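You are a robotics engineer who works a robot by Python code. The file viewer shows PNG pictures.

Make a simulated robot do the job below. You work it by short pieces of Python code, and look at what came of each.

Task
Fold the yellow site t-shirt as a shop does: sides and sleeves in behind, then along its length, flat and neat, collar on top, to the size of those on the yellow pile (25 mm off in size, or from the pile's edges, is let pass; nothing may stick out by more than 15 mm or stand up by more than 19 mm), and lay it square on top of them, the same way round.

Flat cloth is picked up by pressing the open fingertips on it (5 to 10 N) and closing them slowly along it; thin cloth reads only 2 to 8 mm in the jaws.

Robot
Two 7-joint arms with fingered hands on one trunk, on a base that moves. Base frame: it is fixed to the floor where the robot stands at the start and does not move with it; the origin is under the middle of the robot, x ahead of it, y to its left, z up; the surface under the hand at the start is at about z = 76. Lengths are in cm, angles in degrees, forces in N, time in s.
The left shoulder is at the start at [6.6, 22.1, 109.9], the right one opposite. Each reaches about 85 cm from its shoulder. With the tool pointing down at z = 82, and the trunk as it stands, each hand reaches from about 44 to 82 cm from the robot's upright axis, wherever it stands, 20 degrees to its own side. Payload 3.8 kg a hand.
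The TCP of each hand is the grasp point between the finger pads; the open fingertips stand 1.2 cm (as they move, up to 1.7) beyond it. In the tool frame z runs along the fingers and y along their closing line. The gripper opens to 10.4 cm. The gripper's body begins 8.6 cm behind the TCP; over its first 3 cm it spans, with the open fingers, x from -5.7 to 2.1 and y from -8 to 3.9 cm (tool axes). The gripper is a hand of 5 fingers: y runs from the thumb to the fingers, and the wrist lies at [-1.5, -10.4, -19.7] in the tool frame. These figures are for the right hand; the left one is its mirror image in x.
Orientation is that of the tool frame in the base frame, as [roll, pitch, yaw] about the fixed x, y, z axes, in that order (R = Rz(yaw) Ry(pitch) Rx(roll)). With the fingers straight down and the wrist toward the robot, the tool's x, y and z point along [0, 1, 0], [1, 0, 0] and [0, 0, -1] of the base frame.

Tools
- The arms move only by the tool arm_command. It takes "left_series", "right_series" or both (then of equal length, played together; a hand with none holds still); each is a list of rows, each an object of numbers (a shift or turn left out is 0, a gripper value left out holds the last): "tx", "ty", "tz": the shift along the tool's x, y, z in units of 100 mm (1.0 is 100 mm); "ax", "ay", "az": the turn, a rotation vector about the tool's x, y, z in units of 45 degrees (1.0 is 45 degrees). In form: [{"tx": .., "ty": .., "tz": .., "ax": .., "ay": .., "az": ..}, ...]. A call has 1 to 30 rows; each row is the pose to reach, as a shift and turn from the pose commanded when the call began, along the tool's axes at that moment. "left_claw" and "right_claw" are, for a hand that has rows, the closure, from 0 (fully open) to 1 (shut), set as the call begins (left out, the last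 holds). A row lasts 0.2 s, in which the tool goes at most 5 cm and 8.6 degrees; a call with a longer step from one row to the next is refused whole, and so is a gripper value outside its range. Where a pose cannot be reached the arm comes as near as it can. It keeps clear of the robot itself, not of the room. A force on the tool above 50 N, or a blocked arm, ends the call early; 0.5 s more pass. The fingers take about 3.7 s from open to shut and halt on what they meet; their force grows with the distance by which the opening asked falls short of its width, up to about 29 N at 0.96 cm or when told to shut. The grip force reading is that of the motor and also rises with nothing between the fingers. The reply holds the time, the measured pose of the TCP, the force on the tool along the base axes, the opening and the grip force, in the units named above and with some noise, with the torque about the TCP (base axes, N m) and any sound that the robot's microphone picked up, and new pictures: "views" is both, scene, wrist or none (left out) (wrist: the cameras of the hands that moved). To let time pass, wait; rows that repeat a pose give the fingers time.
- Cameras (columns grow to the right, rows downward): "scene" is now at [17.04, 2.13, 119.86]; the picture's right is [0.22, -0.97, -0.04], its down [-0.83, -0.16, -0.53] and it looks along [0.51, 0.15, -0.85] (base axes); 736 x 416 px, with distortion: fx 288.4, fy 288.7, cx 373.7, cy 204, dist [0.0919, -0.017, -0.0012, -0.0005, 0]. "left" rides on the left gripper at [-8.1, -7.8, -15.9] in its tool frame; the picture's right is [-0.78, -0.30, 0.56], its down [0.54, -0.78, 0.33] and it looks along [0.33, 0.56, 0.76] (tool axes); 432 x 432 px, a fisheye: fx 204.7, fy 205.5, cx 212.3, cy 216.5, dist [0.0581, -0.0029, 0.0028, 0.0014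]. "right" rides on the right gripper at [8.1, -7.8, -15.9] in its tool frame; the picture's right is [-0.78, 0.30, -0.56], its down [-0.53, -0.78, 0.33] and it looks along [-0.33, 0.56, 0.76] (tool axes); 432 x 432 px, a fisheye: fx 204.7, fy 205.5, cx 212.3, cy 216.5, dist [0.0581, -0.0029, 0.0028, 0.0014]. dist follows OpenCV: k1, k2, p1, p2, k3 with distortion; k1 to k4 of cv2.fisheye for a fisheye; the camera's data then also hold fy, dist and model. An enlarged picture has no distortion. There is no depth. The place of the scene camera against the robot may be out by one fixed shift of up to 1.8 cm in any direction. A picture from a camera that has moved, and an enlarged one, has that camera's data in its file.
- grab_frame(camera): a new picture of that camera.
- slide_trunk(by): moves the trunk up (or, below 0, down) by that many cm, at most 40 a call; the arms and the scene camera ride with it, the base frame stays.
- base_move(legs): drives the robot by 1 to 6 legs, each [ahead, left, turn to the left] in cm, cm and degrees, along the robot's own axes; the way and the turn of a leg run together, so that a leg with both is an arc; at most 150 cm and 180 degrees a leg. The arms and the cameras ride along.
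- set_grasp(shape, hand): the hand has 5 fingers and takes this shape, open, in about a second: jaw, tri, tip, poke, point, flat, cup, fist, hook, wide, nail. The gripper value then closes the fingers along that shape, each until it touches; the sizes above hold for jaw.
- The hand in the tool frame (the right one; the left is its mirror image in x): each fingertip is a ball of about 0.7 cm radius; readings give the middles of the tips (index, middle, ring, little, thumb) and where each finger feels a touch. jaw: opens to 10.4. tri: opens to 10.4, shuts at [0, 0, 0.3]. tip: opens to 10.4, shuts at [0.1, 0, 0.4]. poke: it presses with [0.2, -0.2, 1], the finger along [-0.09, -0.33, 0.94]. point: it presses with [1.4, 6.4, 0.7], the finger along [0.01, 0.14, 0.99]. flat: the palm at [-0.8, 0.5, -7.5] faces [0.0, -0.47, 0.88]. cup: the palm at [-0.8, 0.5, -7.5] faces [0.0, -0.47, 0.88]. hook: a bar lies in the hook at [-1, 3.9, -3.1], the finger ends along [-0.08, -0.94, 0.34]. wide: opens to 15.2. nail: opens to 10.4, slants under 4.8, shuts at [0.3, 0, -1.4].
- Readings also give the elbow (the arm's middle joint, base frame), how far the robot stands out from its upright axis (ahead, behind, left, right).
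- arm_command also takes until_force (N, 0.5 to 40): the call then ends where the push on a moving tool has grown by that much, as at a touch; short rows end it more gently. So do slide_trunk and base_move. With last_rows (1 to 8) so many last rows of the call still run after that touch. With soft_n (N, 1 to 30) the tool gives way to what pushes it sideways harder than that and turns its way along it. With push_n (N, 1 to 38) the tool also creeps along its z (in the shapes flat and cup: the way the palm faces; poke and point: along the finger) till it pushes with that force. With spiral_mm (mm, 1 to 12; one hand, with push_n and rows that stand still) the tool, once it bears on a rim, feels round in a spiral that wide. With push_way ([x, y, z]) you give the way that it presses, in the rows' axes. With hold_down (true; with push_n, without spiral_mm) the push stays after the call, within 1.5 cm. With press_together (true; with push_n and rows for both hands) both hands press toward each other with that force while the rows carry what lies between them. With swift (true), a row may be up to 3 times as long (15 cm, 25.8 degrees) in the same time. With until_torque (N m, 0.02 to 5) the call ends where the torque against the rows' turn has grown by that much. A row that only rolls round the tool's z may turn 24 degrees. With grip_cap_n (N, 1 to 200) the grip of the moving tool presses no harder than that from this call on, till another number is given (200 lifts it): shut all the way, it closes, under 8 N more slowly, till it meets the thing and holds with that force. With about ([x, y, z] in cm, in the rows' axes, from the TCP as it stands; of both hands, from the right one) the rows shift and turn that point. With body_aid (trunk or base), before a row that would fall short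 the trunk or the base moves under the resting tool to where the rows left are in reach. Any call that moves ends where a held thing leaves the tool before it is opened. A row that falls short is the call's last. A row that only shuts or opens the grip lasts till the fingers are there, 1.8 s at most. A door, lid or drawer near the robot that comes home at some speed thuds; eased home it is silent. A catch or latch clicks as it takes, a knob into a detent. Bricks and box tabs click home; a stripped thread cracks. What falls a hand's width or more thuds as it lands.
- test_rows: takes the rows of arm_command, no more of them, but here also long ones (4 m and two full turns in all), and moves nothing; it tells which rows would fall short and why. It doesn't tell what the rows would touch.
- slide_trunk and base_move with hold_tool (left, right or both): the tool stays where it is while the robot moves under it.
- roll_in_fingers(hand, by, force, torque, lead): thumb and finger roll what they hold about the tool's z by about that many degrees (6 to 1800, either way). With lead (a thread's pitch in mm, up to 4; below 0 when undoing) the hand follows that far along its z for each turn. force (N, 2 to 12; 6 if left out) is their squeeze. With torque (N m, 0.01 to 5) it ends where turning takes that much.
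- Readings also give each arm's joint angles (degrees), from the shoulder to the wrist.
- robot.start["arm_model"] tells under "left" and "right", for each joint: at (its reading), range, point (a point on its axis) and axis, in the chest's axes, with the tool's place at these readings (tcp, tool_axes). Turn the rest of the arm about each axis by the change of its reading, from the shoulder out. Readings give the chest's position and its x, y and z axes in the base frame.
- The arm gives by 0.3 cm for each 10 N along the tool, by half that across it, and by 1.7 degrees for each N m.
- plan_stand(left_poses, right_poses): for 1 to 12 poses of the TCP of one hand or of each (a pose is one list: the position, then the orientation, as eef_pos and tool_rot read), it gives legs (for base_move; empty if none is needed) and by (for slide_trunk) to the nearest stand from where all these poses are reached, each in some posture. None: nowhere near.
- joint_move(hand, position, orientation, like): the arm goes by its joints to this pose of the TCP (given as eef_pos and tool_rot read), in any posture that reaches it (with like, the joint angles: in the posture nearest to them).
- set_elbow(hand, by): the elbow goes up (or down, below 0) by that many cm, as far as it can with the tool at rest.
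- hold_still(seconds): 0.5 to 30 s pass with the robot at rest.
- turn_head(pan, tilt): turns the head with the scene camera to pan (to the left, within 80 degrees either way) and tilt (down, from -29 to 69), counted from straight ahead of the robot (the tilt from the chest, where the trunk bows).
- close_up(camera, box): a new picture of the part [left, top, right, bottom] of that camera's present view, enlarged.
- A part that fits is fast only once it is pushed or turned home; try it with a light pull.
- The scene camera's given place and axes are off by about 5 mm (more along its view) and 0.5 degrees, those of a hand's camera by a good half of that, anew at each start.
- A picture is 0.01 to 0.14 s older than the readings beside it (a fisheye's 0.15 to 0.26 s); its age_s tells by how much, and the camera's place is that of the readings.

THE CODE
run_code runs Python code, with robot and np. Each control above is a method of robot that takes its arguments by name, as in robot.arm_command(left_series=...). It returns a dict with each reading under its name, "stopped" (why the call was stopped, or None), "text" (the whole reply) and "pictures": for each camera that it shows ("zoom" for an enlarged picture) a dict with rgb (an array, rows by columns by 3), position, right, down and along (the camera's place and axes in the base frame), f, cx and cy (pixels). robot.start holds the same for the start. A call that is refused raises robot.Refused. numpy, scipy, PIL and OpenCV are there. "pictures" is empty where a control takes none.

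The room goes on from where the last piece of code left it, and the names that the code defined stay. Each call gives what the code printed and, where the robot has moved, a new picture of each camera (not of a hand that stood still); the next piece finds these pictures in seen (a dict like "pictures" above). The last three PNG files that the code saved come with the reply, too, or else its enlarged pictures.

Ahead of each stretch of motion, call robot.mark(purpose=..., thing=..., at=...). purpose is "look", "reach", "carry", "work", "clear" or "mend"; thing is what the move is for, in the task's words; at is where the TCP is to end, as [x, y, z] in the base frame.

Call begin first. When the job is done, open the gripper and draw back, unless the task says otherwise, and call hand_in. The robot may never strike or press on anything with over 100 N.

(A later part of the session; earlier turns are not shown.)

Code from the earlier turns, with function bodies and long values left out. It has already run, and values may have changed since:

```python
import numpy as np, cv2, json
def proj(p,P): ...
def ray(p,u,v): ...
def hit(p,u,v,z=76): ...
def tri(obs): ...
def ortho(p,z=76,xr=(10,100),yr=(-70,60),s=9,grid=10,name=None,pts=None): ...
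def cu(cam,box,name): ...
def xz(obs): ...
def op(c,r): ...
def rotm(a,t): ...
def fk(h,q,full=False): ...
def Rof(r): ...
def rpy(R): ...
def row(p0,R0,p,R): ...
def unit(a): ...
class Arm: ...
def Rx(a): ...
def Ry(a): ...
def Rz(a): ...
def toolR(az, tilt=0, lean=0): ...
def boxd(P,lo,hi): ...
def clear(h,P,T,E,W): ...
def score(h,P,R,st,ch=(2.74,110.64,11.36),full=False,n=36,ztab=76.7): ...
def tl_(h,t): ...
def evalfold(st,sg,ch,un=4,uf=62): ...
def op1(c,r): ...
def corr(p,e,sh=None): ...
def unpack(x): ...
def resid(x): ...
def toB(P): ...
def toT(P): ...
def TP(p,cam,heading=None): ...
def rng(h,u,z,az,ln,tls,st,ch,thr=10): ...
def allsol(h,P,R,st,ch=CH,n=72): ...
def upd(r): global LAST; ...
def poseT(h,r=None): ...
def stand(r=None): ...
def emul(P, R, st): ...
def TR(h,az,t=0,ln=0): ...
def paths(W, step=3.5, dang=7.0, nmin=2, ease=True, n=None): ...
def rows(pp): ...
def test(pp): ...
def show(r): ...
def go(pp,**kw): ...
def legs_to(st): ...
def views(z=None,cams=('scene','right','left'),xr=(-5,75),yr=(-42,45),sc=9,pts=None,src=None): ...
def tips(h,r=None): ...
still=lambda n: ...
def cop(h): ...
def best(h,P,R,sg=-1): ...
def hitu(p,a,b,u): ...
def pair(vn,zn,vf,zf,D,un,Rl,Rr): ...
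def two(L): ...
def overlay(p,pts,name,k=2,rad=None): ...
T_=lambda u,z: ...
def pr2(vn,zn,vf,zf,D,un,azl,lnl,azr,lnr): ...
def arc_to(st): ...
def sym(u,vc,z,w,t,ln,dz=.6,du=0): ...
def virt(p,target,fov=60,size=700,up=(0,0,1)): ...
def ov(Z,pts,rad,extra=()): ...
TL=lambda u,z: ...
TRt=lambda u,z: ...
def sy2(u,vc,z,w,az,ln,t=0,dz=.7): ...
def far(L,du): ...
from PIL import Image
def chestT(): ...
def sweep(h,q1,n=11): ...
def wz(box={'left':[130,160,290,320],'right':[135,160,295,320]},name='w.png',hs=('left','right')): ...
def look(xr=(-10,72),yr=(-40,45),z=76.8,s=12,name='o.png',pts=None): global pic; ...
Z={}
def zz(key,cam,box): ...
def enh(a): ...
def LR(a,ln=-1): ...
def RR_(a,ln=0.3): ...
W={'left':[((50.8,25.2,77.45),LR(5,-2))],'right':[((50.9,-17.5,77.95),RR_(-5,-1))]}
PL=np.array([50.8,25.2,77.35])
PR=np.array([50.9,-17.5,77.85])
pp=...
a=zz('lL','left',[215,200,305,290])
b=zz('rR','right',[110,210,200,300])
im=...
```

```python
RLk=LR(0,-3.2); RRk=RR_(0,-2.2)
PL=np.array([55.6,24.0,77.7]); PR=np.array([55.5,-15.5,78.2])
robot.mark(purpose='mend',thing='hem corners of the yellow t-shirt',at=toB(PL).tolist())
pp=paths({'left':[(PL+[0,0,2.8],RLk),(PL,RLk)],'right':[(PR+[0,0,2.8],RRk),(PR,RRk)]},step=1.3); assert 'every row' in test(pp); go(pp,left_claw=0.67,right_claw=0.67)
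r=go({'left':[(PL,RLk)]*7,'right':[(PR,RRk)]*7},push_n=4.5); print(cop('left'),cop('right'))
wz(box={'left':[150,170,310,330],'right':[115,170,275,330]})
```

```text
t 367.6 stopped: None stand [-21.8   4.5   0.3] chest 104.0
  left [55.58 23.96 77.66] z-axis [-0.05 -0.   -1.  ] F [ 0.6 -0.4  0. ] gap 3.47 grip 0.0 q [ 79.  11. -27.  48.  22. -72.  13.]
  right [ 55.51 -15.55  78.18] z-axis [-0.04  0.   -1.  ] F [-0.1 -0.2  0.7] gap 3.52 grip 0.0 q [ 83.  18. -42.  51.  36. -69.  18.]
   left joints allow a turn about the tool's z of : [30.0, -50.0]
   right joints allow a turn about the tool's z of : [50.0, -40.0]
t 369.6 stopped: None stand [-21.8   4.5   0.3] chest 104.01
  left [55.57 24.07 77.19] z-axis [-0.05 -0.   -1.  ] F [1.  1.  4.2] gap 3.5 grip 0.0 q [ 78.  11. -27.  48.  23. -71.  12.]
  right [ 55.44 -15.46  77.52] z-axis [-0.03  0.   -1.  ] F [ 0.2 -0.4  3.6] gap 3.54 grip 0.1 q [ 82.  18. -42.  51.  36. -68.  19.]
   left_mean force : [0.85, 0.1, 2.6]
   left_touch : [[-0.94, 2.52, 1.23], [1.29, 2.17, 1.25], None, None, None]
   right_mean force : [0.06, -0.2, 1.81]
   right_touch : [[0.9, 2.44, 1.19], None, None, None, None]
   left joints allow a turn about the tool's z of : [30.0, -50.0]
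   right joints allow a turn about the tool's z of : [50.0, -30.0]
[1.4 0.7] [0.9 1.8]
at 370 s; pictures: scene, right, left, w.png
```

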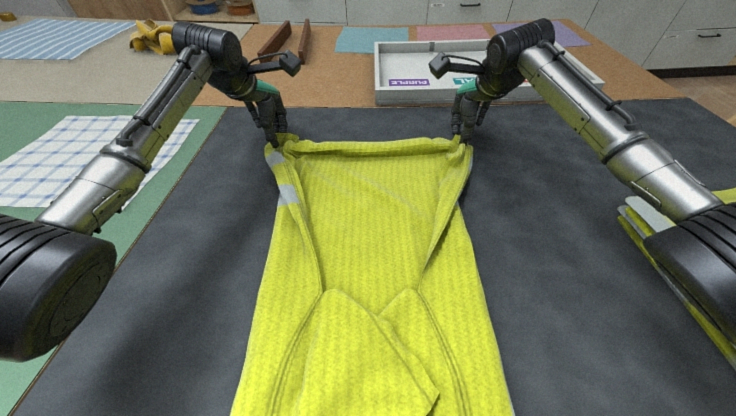

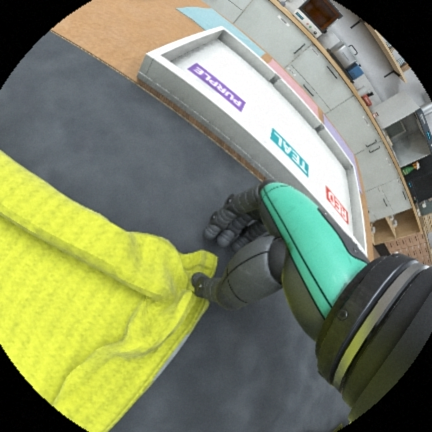

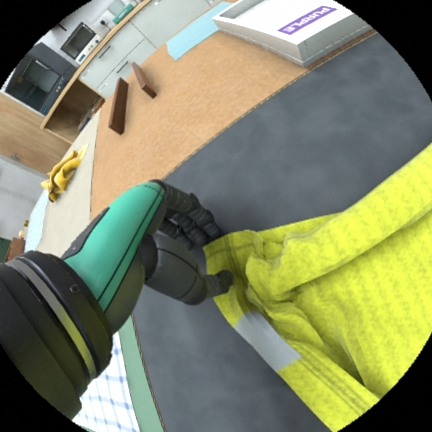

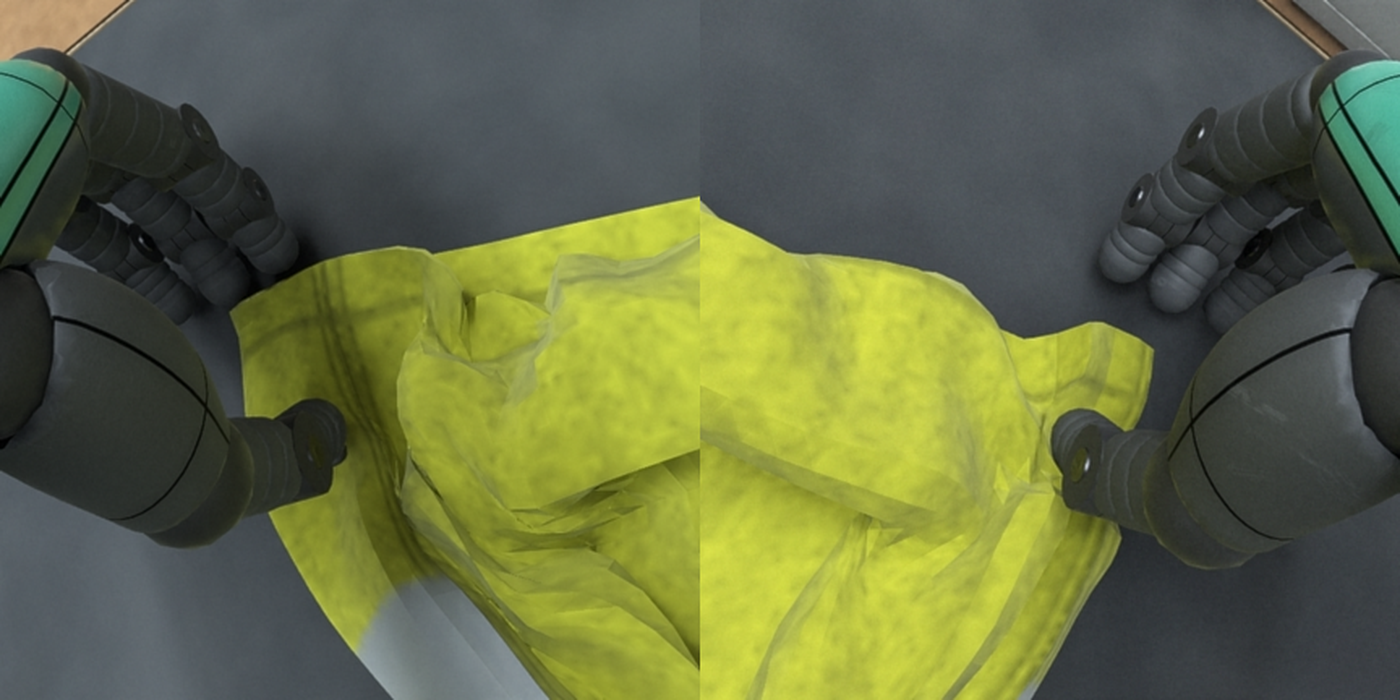

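```python
RLk=LR(0,-2.0); RRk=RR_(0,-1.0)
PL[2]=77.2; PR[2]=77.53
r=go({'left':[(PL,RLk)]*13,'right':[(PR,RRk)]*13},push_n=4.5,left_claw=1,right_claw=1,grip_cap_n=6)
wz(box={'left':[150,170,310,330],'right':[115,170,275,330]},name='w0.png')
W={'left':[((55.5,24.2,79),RLk),((55.0,25.0,82),LR(0,4))],'right':[((55.4,-15.8,79.4),RRk),((55.0,-17.2,82.4),RR_(0,5))]}
pp=paths(W,step=1.0,dang=3); assert 'every row' in test(pp); go(pp,grip_cap_n=7)
wz(box={'left':[150,140,370,360],'right':[55,140,275,360]})
cu('scene',[240,90,500,237],'b.png');
```

```text
t 372.4 stopped: None stand [-21.8   4.5   0.3] chest 104.02
  left [55.5  23.87 77.23] z-axis [-0.04  0.   -1.  ] F [-0.3 -0.9  4.4] gap 0.0 grip 6.4 q [ 78.  11. -27.  50.  22. -71.  13.]
  right [ 55.46 -15.48  77.65] z-axis [-0.02  0.01 -1.  ] F [-1.7 -0.   4.5] gap 0.0 grip 6.0 q [ 82.  18. -42.  51.  35. -68.  19.]
   left_mean force : [0.09, -0.59, 4.35]
   right_mean force : [-1.85, 0.02, 4.31]
   left joints allow a turn about the tool's z of : [30.0, -50.0]
   right joints allow a turn about the tool's z of : [50.0, -40.0]
t 374.5 stopped: None stand [-21.8   4.5   0.3] chest 104.01
  left [55.05 25.04 81.66] z-axis [ 0.06  0.   -1.  ] F [ 0.2 -0.8 -0.7] gap 0.0 grip 7.1 q [ 75.  16. -25.  63.  22. -74.  15.]
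  right [ 55.05 -17.2   81.98] z-axis [ 0.09 -0.01 -1.  ] F [-0.   0.1  0.3] gap 0.0 grip 7.2 q [ 79.  25. -40.  64.  34. -69.  22.]
   left joints allow a turn about the tool's z of : [50.0, -60.0]
   right joints allow a turn about the tool's z of : [70.0, -50.0]
at 375 s; pictures: scene, right, left, w0.png, w.png, b.png
```

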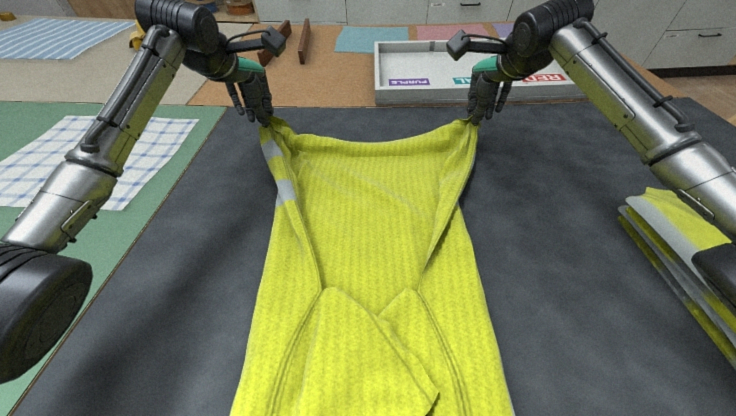

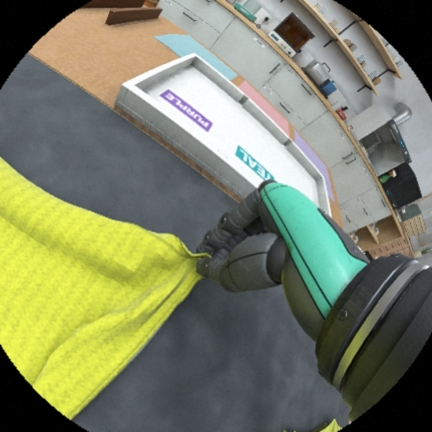

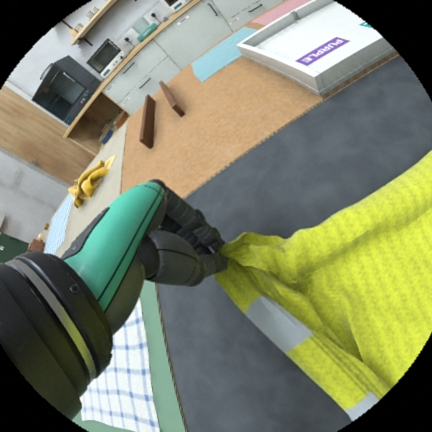

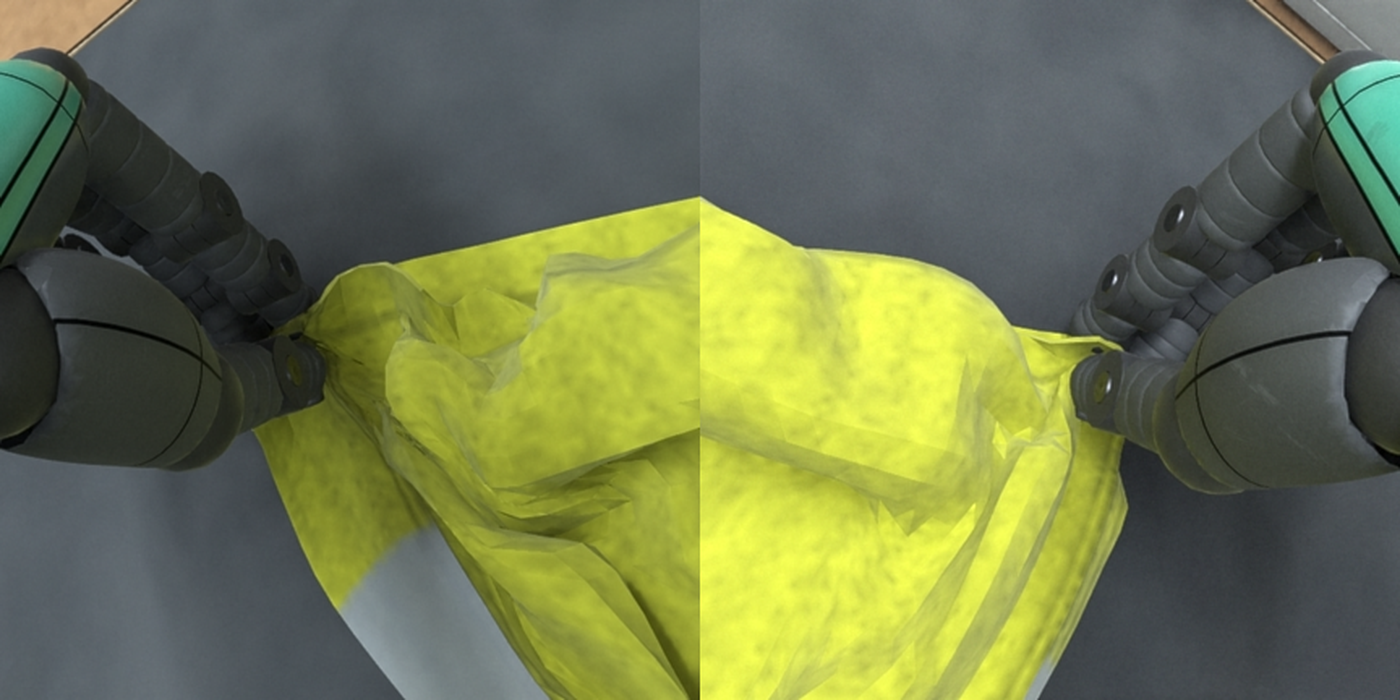

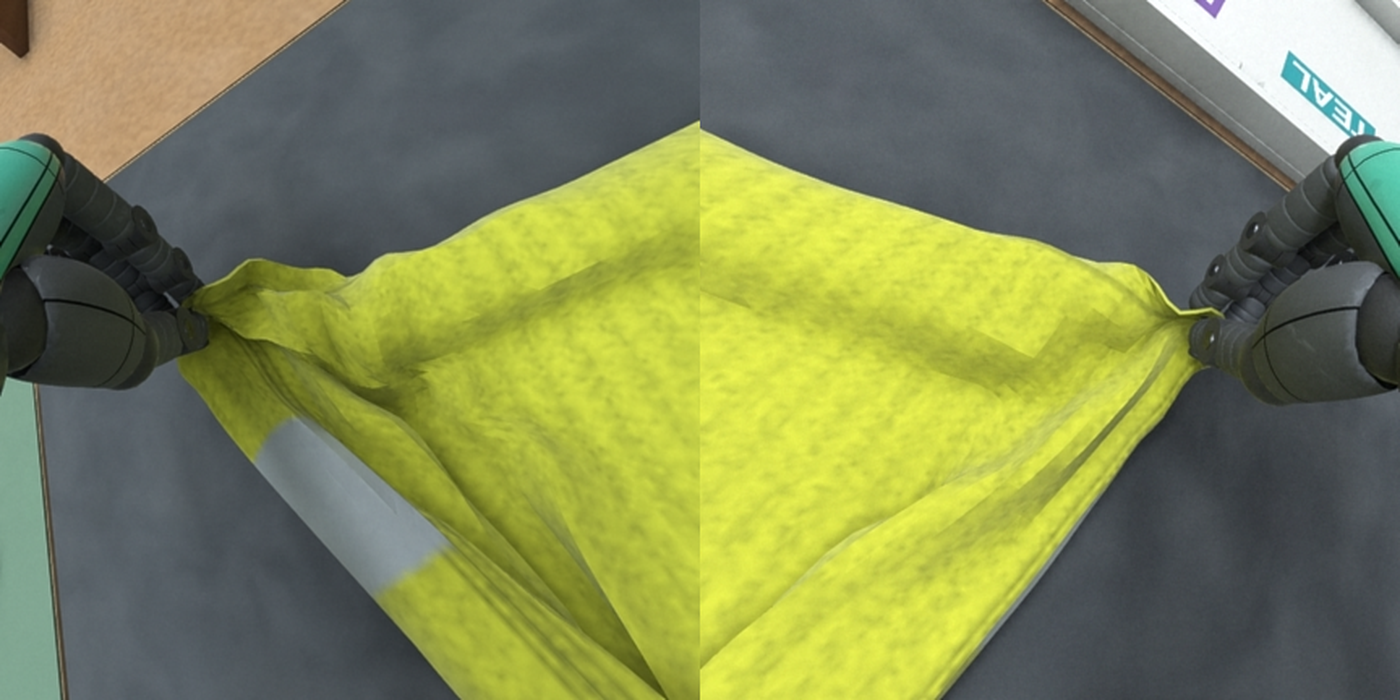

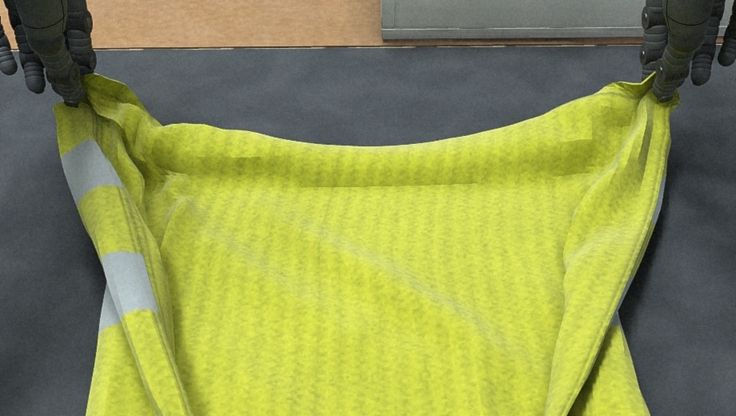

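```python
W={'left':[((54.4,26.9,82.0),LR(0,8))],'right':[((54.3,-19.2,82.4),RR_(0,9))]}
pp=paths(W,step=0.6,dang=3); assert 'every row' in test(pp); go(pp)
wz(box={'left':[150,110,400,360],'right':[25,110,275,360]})
cu('scene',[230,90,510,248],'b.png');
```

```text
t 376.4 stopped: None stand [-21.8   4.5   0.3] chest 104.01
  left [54.38 26.94 82.01] z-axis [ 0.14 -0.   -0.99] F [ 0.3 -1.  -0.5] gap 0.0 grip 7.5 q [ 69.  20. -23.  71.  22. -72.  15.]
  right [ 54.27 -19.16  82.44] z-axis [ 0.15  0.   -0.99] F [-0.   0.2  0.5] gap 0.0 grip 7.6 q [ 75.  30. -38.  72.  34. -67.  22.]
   left joints allow a turn about the tool's z of : [60.0, -80.0]
   right joints allow a turn about the tool's z of : [80.0, -60.0]
at 379 s; pictures: scene, right, left, w.png, b.png
```

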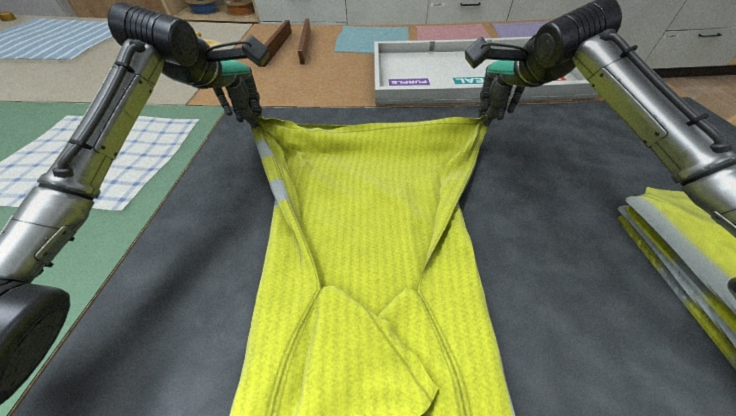

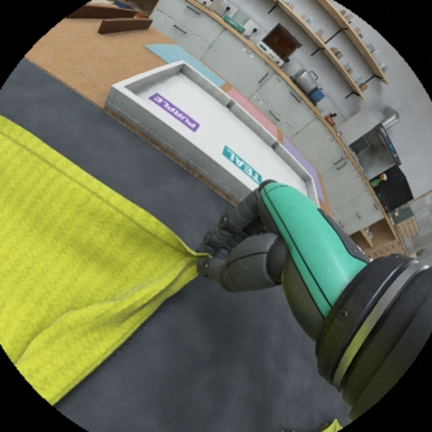

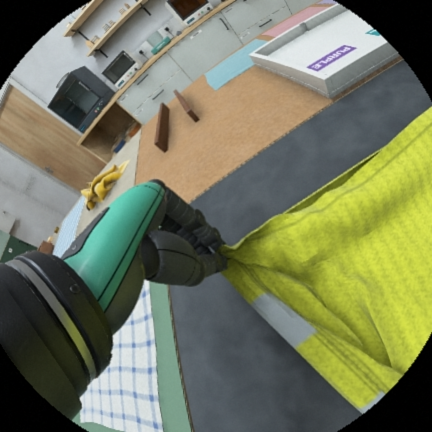

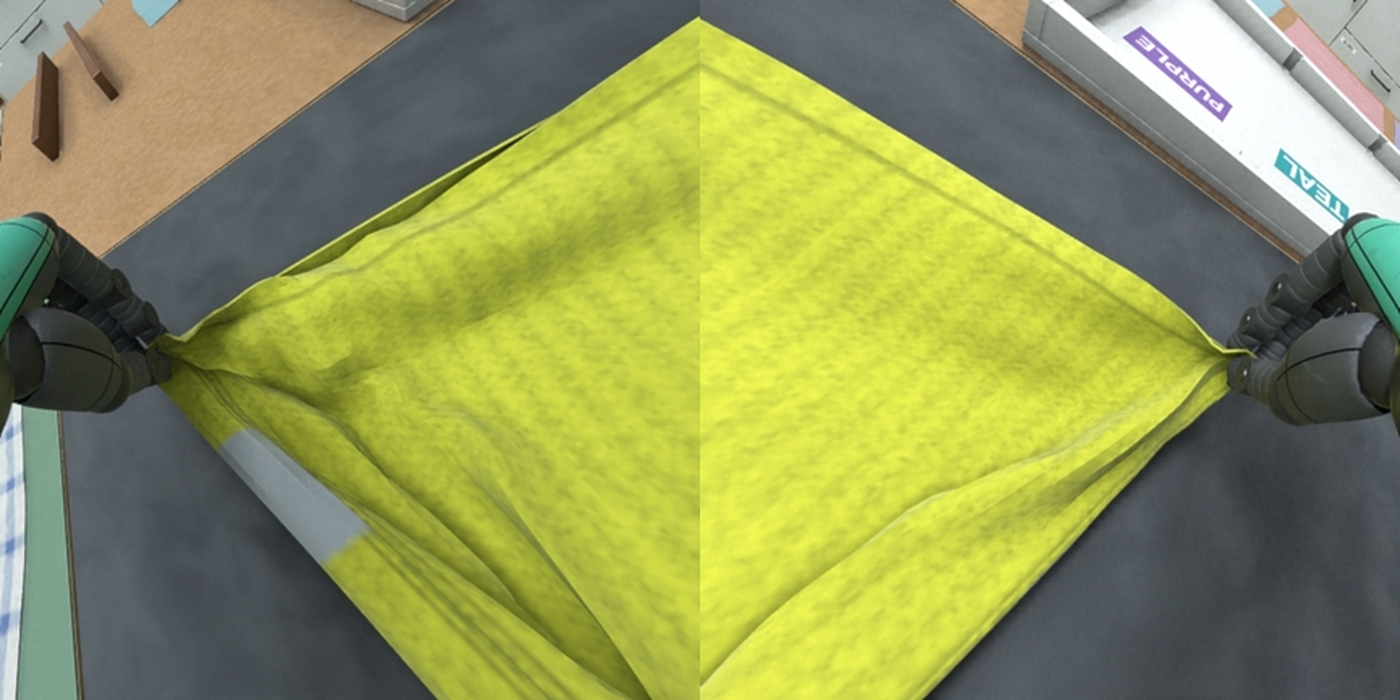

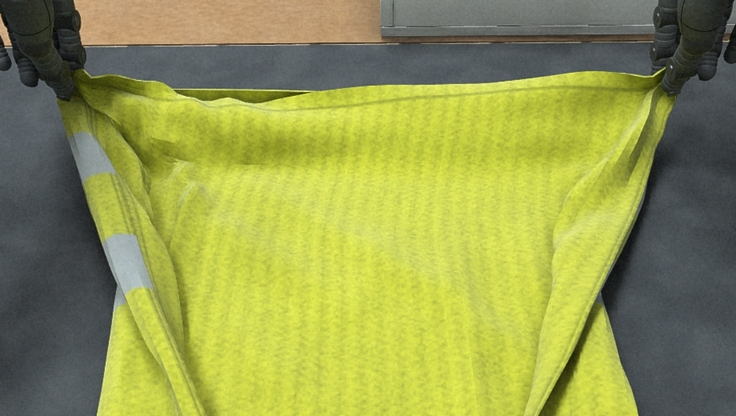

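```python
robot.mark(purpose='work',thing='lower sides of the yellow t-shirt, folded in',at=toB(np.array([58.5,9.8,78])).tolist())
W={'left':[((56.0,23.5,82.0),LR(-4,9)),((57.2,19,82.6),LR(-12,10)),((58.0,14.5,81.8),LR(-20,10)),((58.4,11.2,79.6),LR(-26,10))],
   'right':[((55.9,-15.8,82.4),RR_(4,10)),((57.1,-11.3,83.0),RR_(12,11)),((58.0,-6.8,82.2),RR_(20,11)),((58.4,-3.5,80.0),RR_(26,11))]}
pp=paths(W,step=1.3,dang=4); print(len(pp['left']),test(pp)); assert 'every row' in test(pp); go(pp)
look(xr=(15,70),yr=(-25,35),s=17)
wz(box={'left':[100,110,390,400],'right':[35,110,325,400]})
cu('scene',[240,90,500,237],'b.png');
```

```text
16 every row is in reach
t 383.0 stopped: None stand [-21.8   4.5   0.3] chest 104.01
  left [58.49 11.15 79.59] z-axis [ 0.16 -0.08 -0.98] F [ 0.3  0.  -0.5] gap 0.0 grip 6.8 q [ 82.   2. -27.  41.  34. -56. -11.]
  right [58.5  -3.57 79.97] z-axis [ 0.18  0.08 -0.98] F [-0.3 -0.2  0.4] gap 0.0 grip 6.6 q [ 84.   9. -40.  44.  47. -53.  -8.]
   left joints allow a turn about the tool's z of : [10.0, -60.0]
   right joints allow a turn about the tool's z of : [70.0, -20.0]
at 383 s; pictures: scene, right, left, o.png, w.png, b.png
```

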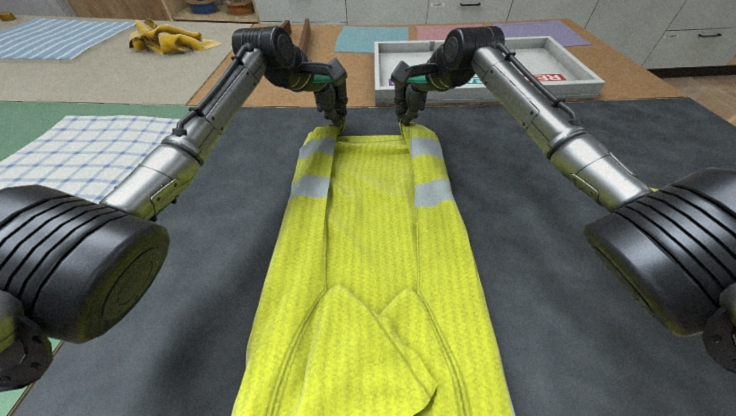

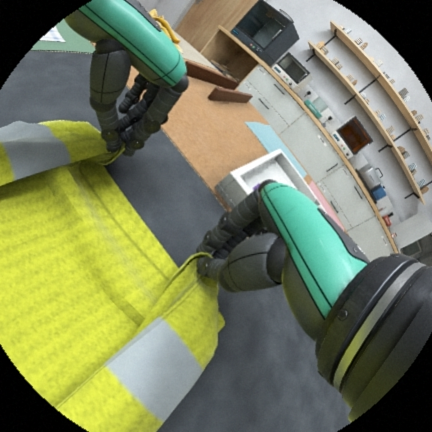

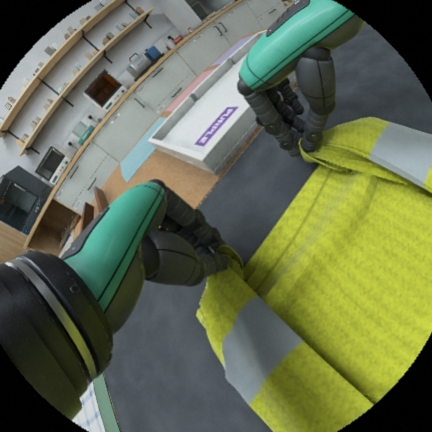

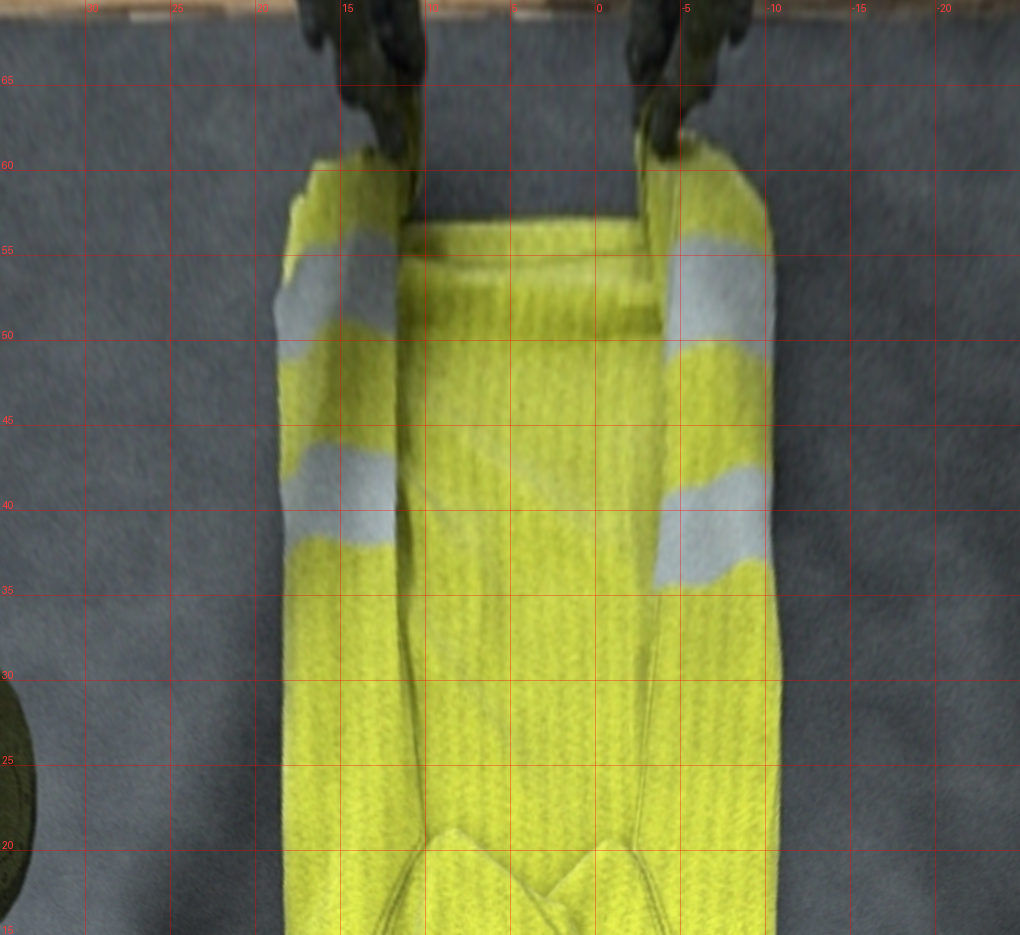

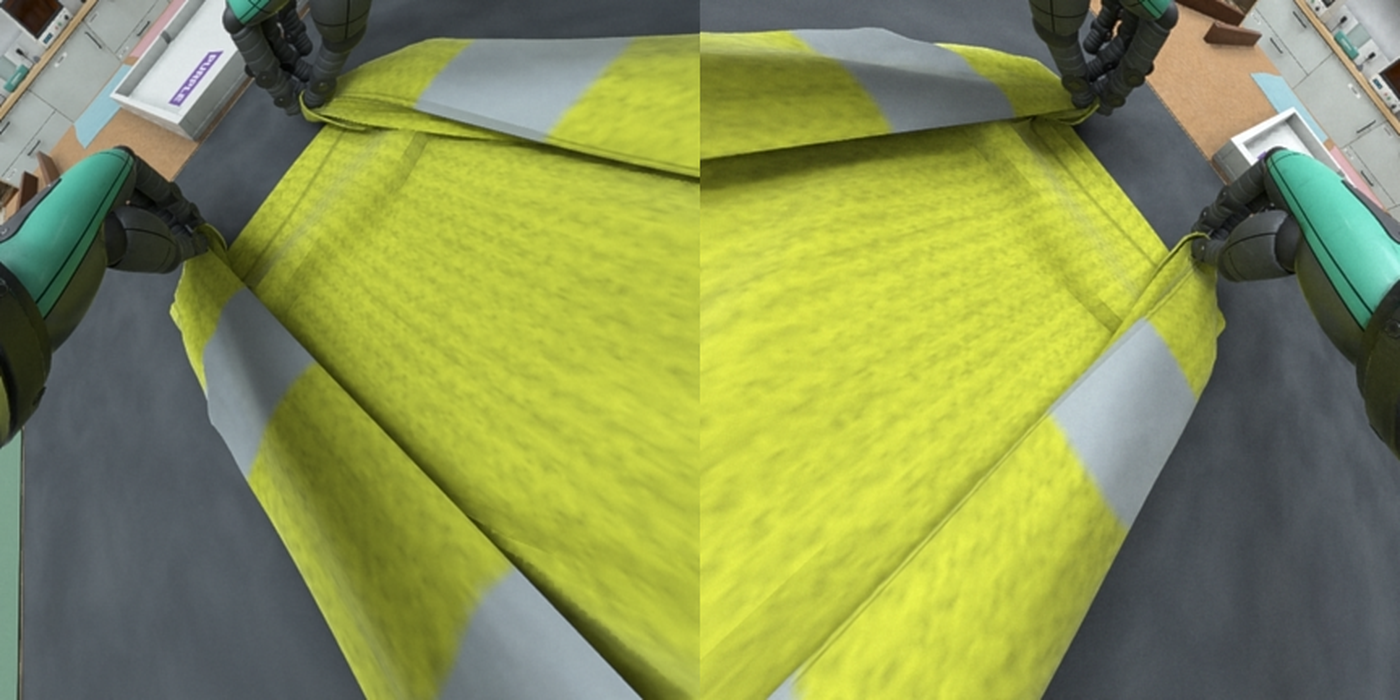

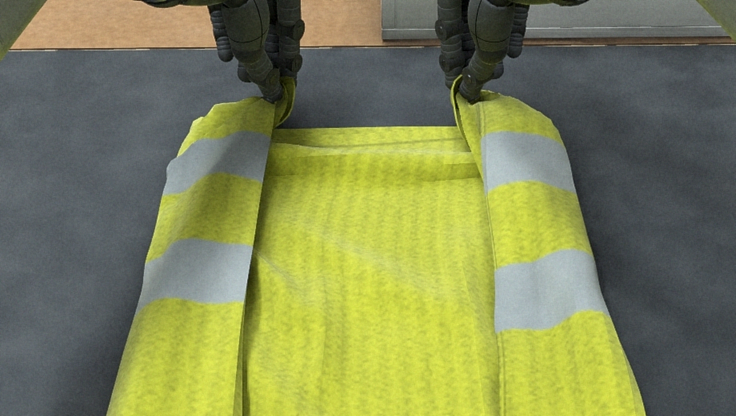

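```python
RL_=LR(-26,8); RR0=RR_(26,9)
W={'left':[((58.0,9.8,78.6),RL_),((57.6,9.2,77.9),RL_)],'right':[((58.0,-2.2,79.1),RR0),((57.6,-1.6,78.4),RR0)]}
pp=paths(W,step=0.8,dang=4); assert 'every row' in test(pp); go(pp)
PL,RL=poseT('left'); PR,RR=poseT('right')
pp={'left':[(PL+[0.1*i,0,0.1*i],RL) for i in range(1,6)],'right':[(PR+[0.1*i,0,0.1*i],RR) for i in range(1,6)]}
assert 'every row' in test(pp); go(pp,left_claw=0.62,right_claw=0.62)
robot.mark(purpose='reach',thing='hem of the yellow t-shirt',at=toB(np.array([57,15,77.5])).tolist())
W={'left':[((58,9.8,81.3),LR(-24,8)),((57,14.8,83),LR(-10,0))],'right':[((58,-2.2,81.8),RR_(24,9)),((57,-7.2,83.5),RR_(10,1))]}
pp=paths(W,step=1.8,dang=5); print(test(pp)); assert 'every row' in test(pp); go(pp)
look(xr=(15,70),yr=(-25,35),s=17)
im=[]
for h,yr,z in(('left',(2,24),76.6),('right',(-16,6),77.2)):
    p=TP(robot.grab_frame(camera=h)['pictures'][h],h); im.append(np.array(ortho(p,z=z,xr=(42,66),yr=yr,s=34,grid=2,pts=tips(h))))
Image.fromarray(np.hstack(im)).save('c.png')
cu('scene',[240,90,500,237],'b.png');
```

```text
t 384.7 stopped: None stand [-21.8   4.5   0.3] chest 104.01
  left [57.59  9.2  77.88] z-axis [ 0.12 -0.06 -0.99] F [0.9 0.4 0.3] gap 0.0 grip 7.5 q [ 81.   0. -28.  40.  33. -56.  -9.]
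  right [57.62 -1.61 78.4 ] z-axis [ 0.14  0.07 -0.99] F [-0.2 -0.4  0.8] gap 0.0 grip 7.0 q [ 83.   7. -42.  43.  45. -53.  -5.]
   left joints allow a turn about the tool's z of : [10.0, -50.0]
   right joints allow a turn about the tool's z of : [60.0, -20.0]
t 386.0 stopped: None stand [-21.8   4.5   0.3] chest 104.01
  left [58.06  9.2  78.36] z-axis [ 0.12 -0.06 -0.99] F [ 0.6 -0.2 -0.7] gap 4.01 grip 0.2 q [ 84.  -1. -28.  36.  33. -55. -10.]
  right [58.11 -1.62 78.92] z-axis [ 0.14  0.07 -0.99] F [-0.3 -0.2  0.3] gap 3.86 grip 0.0 q [ 85.   6. -41.  40.  45. -53.  -7.]
   left joints allow a turn about the tool's z of : [10.0, -50.0]
   right joints allow a turn about the tool's z of : [60.0, -10.0]
every row is in reach
t 387.7 stopped: None stand [-21.8   4.5   0.3] chest 104.09
  left [57.04 14.86 83.05] z-axis [-0.  0. -1.] F [ 0.5 -0.3 -0.1] gap 4.01 grip 0.0 q [ 88.   2. -29.  40.  25. -70.   8.]
  right [57.01 -7.11 83.51] z-axis [ 0.02  0.   -1.  ] F [-0.2  0.1  0.7] gap 3.88 grip 0.0 q [ 90.  10. -45.  44.  39. -67.  12.]
   left joints allow a turn about the tool's z of : [20.0, -40.0]
   right joints allow a turn about the tool's z of : [50.0, -20.0]
at 388 s; pictures: scene, right, left, o.png, c.png, b.png
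```

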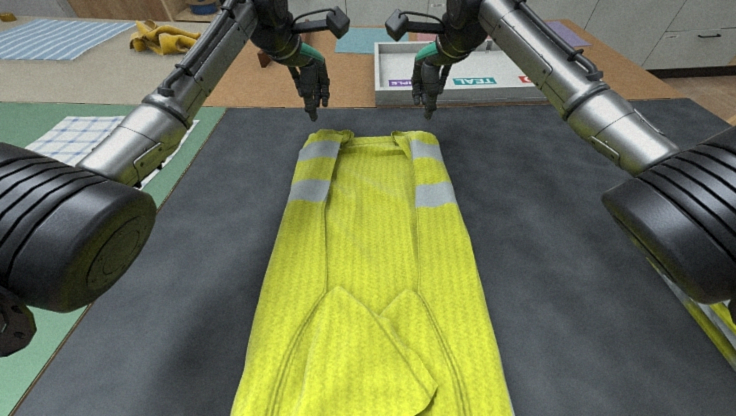

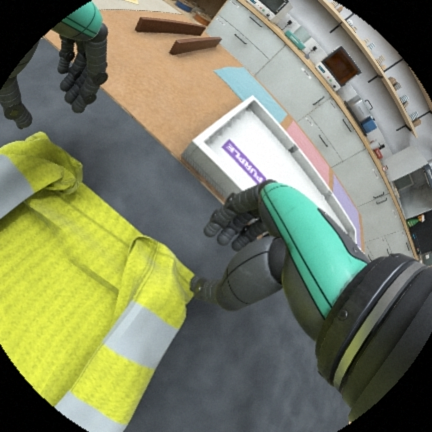

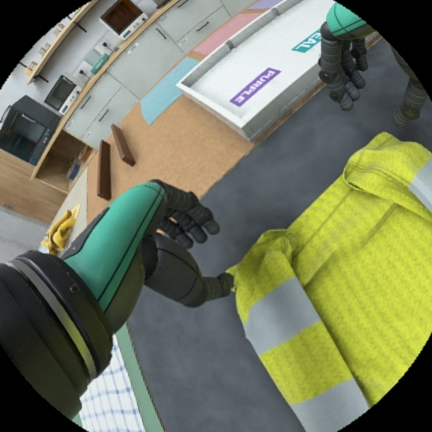

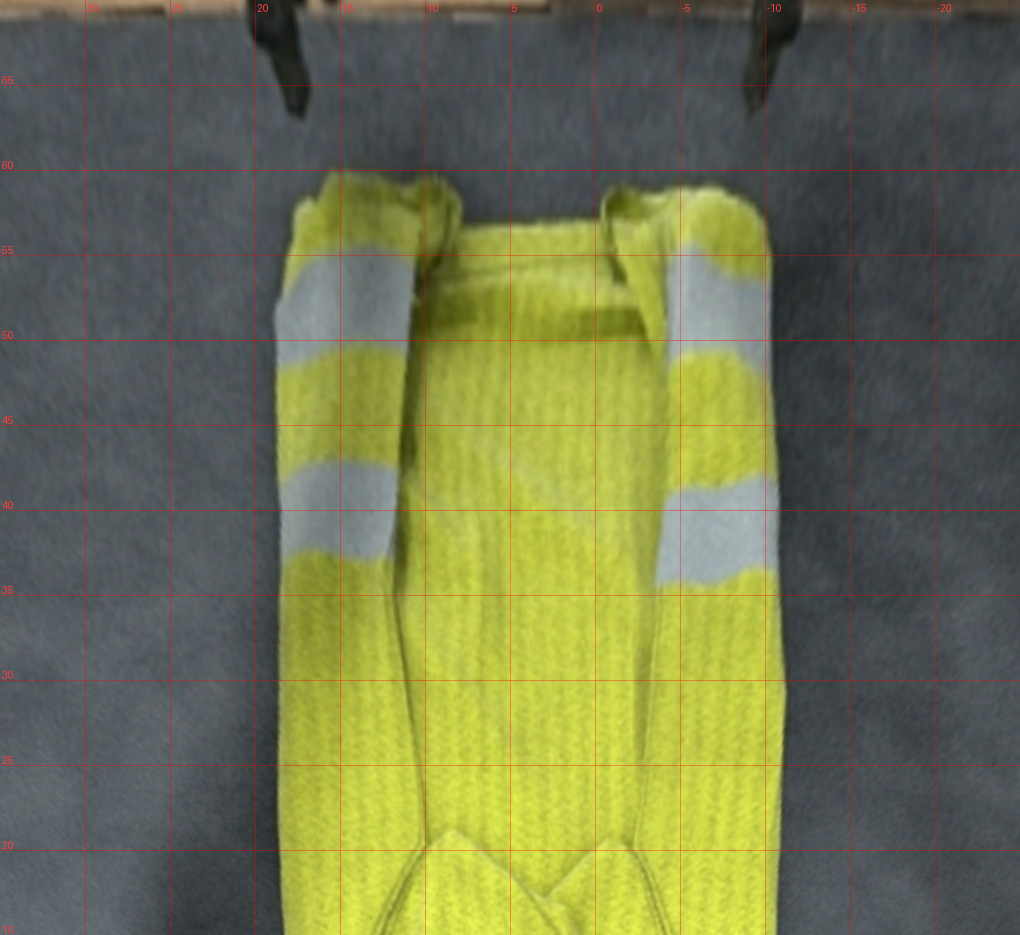

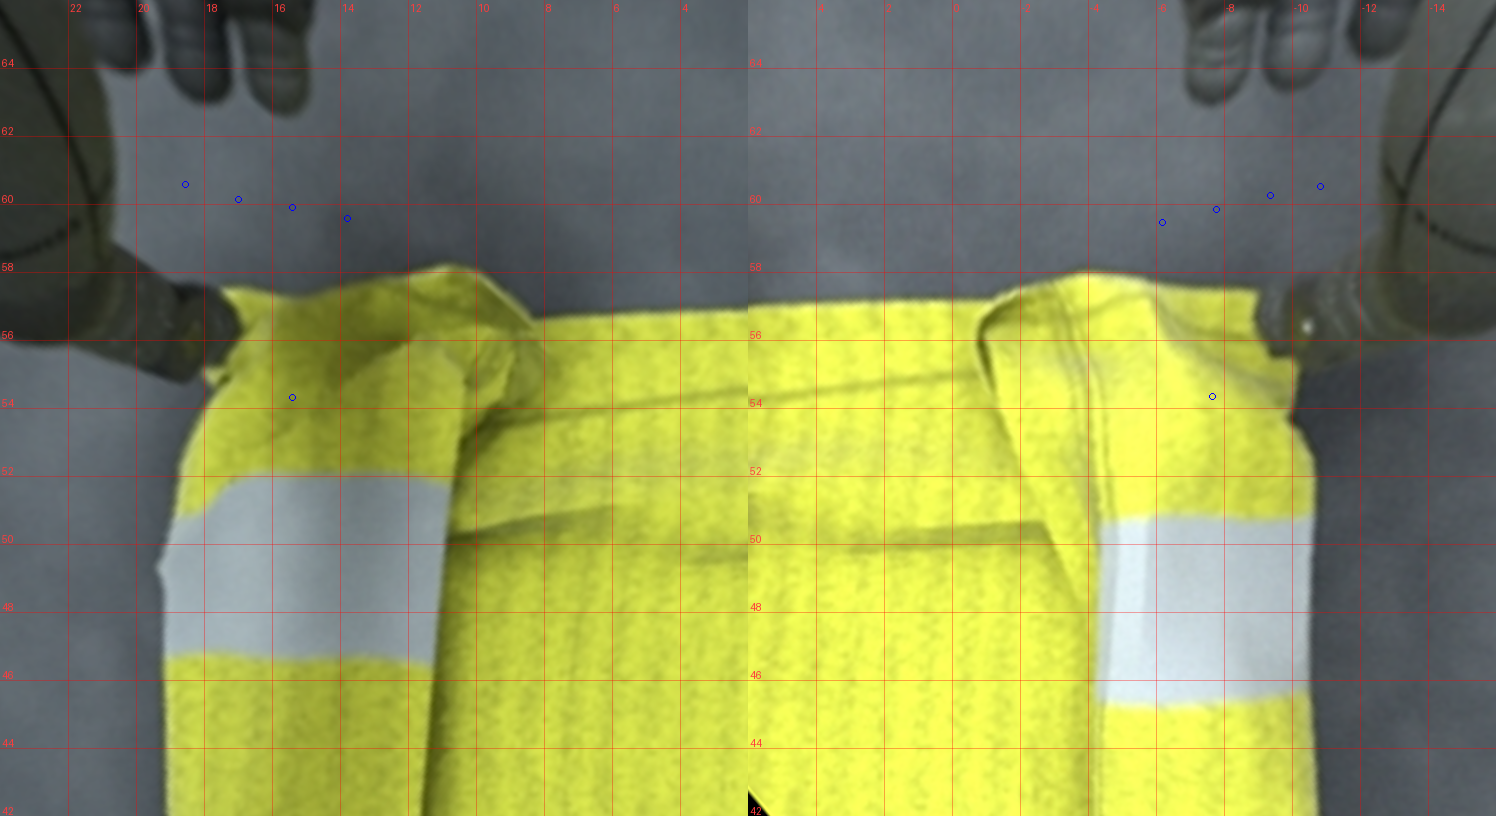

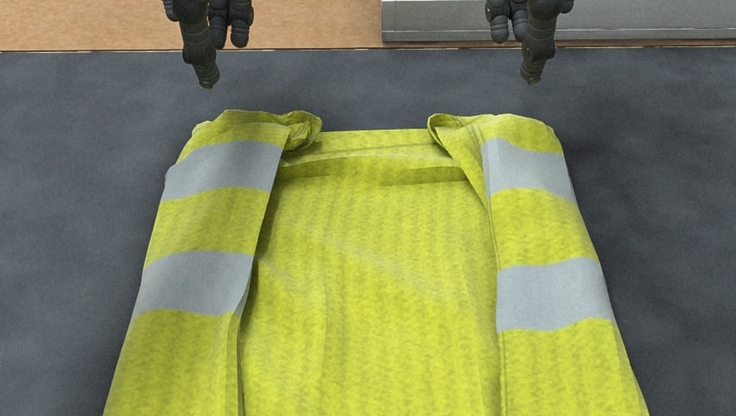

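```python
RLk=LR(-8,-3.8); RRk=RR_(8,-2.8)
PL=np.array([55.9,14.8,77.7]); PR=np.array([56.2,-6.9,78.2])
pp=paths({'left':[(PL+[0.2,0,2.8],RLk),(PL,RLk)],'right':[(PR+[0.2,0,2.8],RRk),(PR,RRk)]},step=1.4); assert 'every row' in test(pp); go(pp,left_claw=0.58,right_claw=0.58)
r=go({'left':[(PL,RLk)]*7,'right':[(PR,RRk)]*7},push_n=6); print(cop('left'),cop('right'))
wz(box={'left':[150,170,310,330],'right':[115,170,275,330]})
```

```text
t 389.3 stopped: None stand [-21.8   4.5   0.3] chest 104.09
  left [55.89 14.76 77.67] z-axis [-0.07  0.01 -1.  ] F [ 0.4 -0.1  0. ] gap 4.44 grip 0.1 q [ 85.   1. -30.  38.  23. -68.  10.]
  right [56.17 -6.9  78.14] z-axis [-0.05 -0.01 -1.  ] F [-0.2 -0.6  0.7] gap 4.25 grip 0.1 q [ 88.   8. -46.  40.  38. -66.  14.]
   left joints allow a turn about the tool's z of : [20.0, -30.0]
   right joints allow a turn about the tool's z of : [40.0, -20.0]
t 391.2 stopped: None stand [-21.8   4.5   0.3] chest 104.09
  left [55.83 14.79 77.29] z-axis [-0.06  0.01 -1.  ] F [ 2.6 -0.4  5.5] gap 4.44 grip 0.0 q [ 84.   1. -30.  38.  23. -68.  10.]
  right [56.12 -6.89 77.58] z-axis [-0.04 -0.01 -1.  ] F [ 0.5 -0.6  5.6] gap 4.4 grip 0.0 q [ 87.   7. -46.  39.  37. -65.  14.]
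   left_mean force : [1.7, -0.78, 4.5]
   left_touch : [None, [1.37, 2.76, 1.15], None, None, None]
   right_mean force : [0.16, -0.38, 3.17]
   right_touch : [[1.03, 3.05, 1.22], None, None, None, None]
   left joints allow a turn about the tool's z of : [20.0, -30.0]
   right joints allow a turn about the tool's z of : [40.0, -20.0]
[-2.6  1.5] [-0.7  1. ]
at 391 s; pictures: scene, right, left, w.png
```

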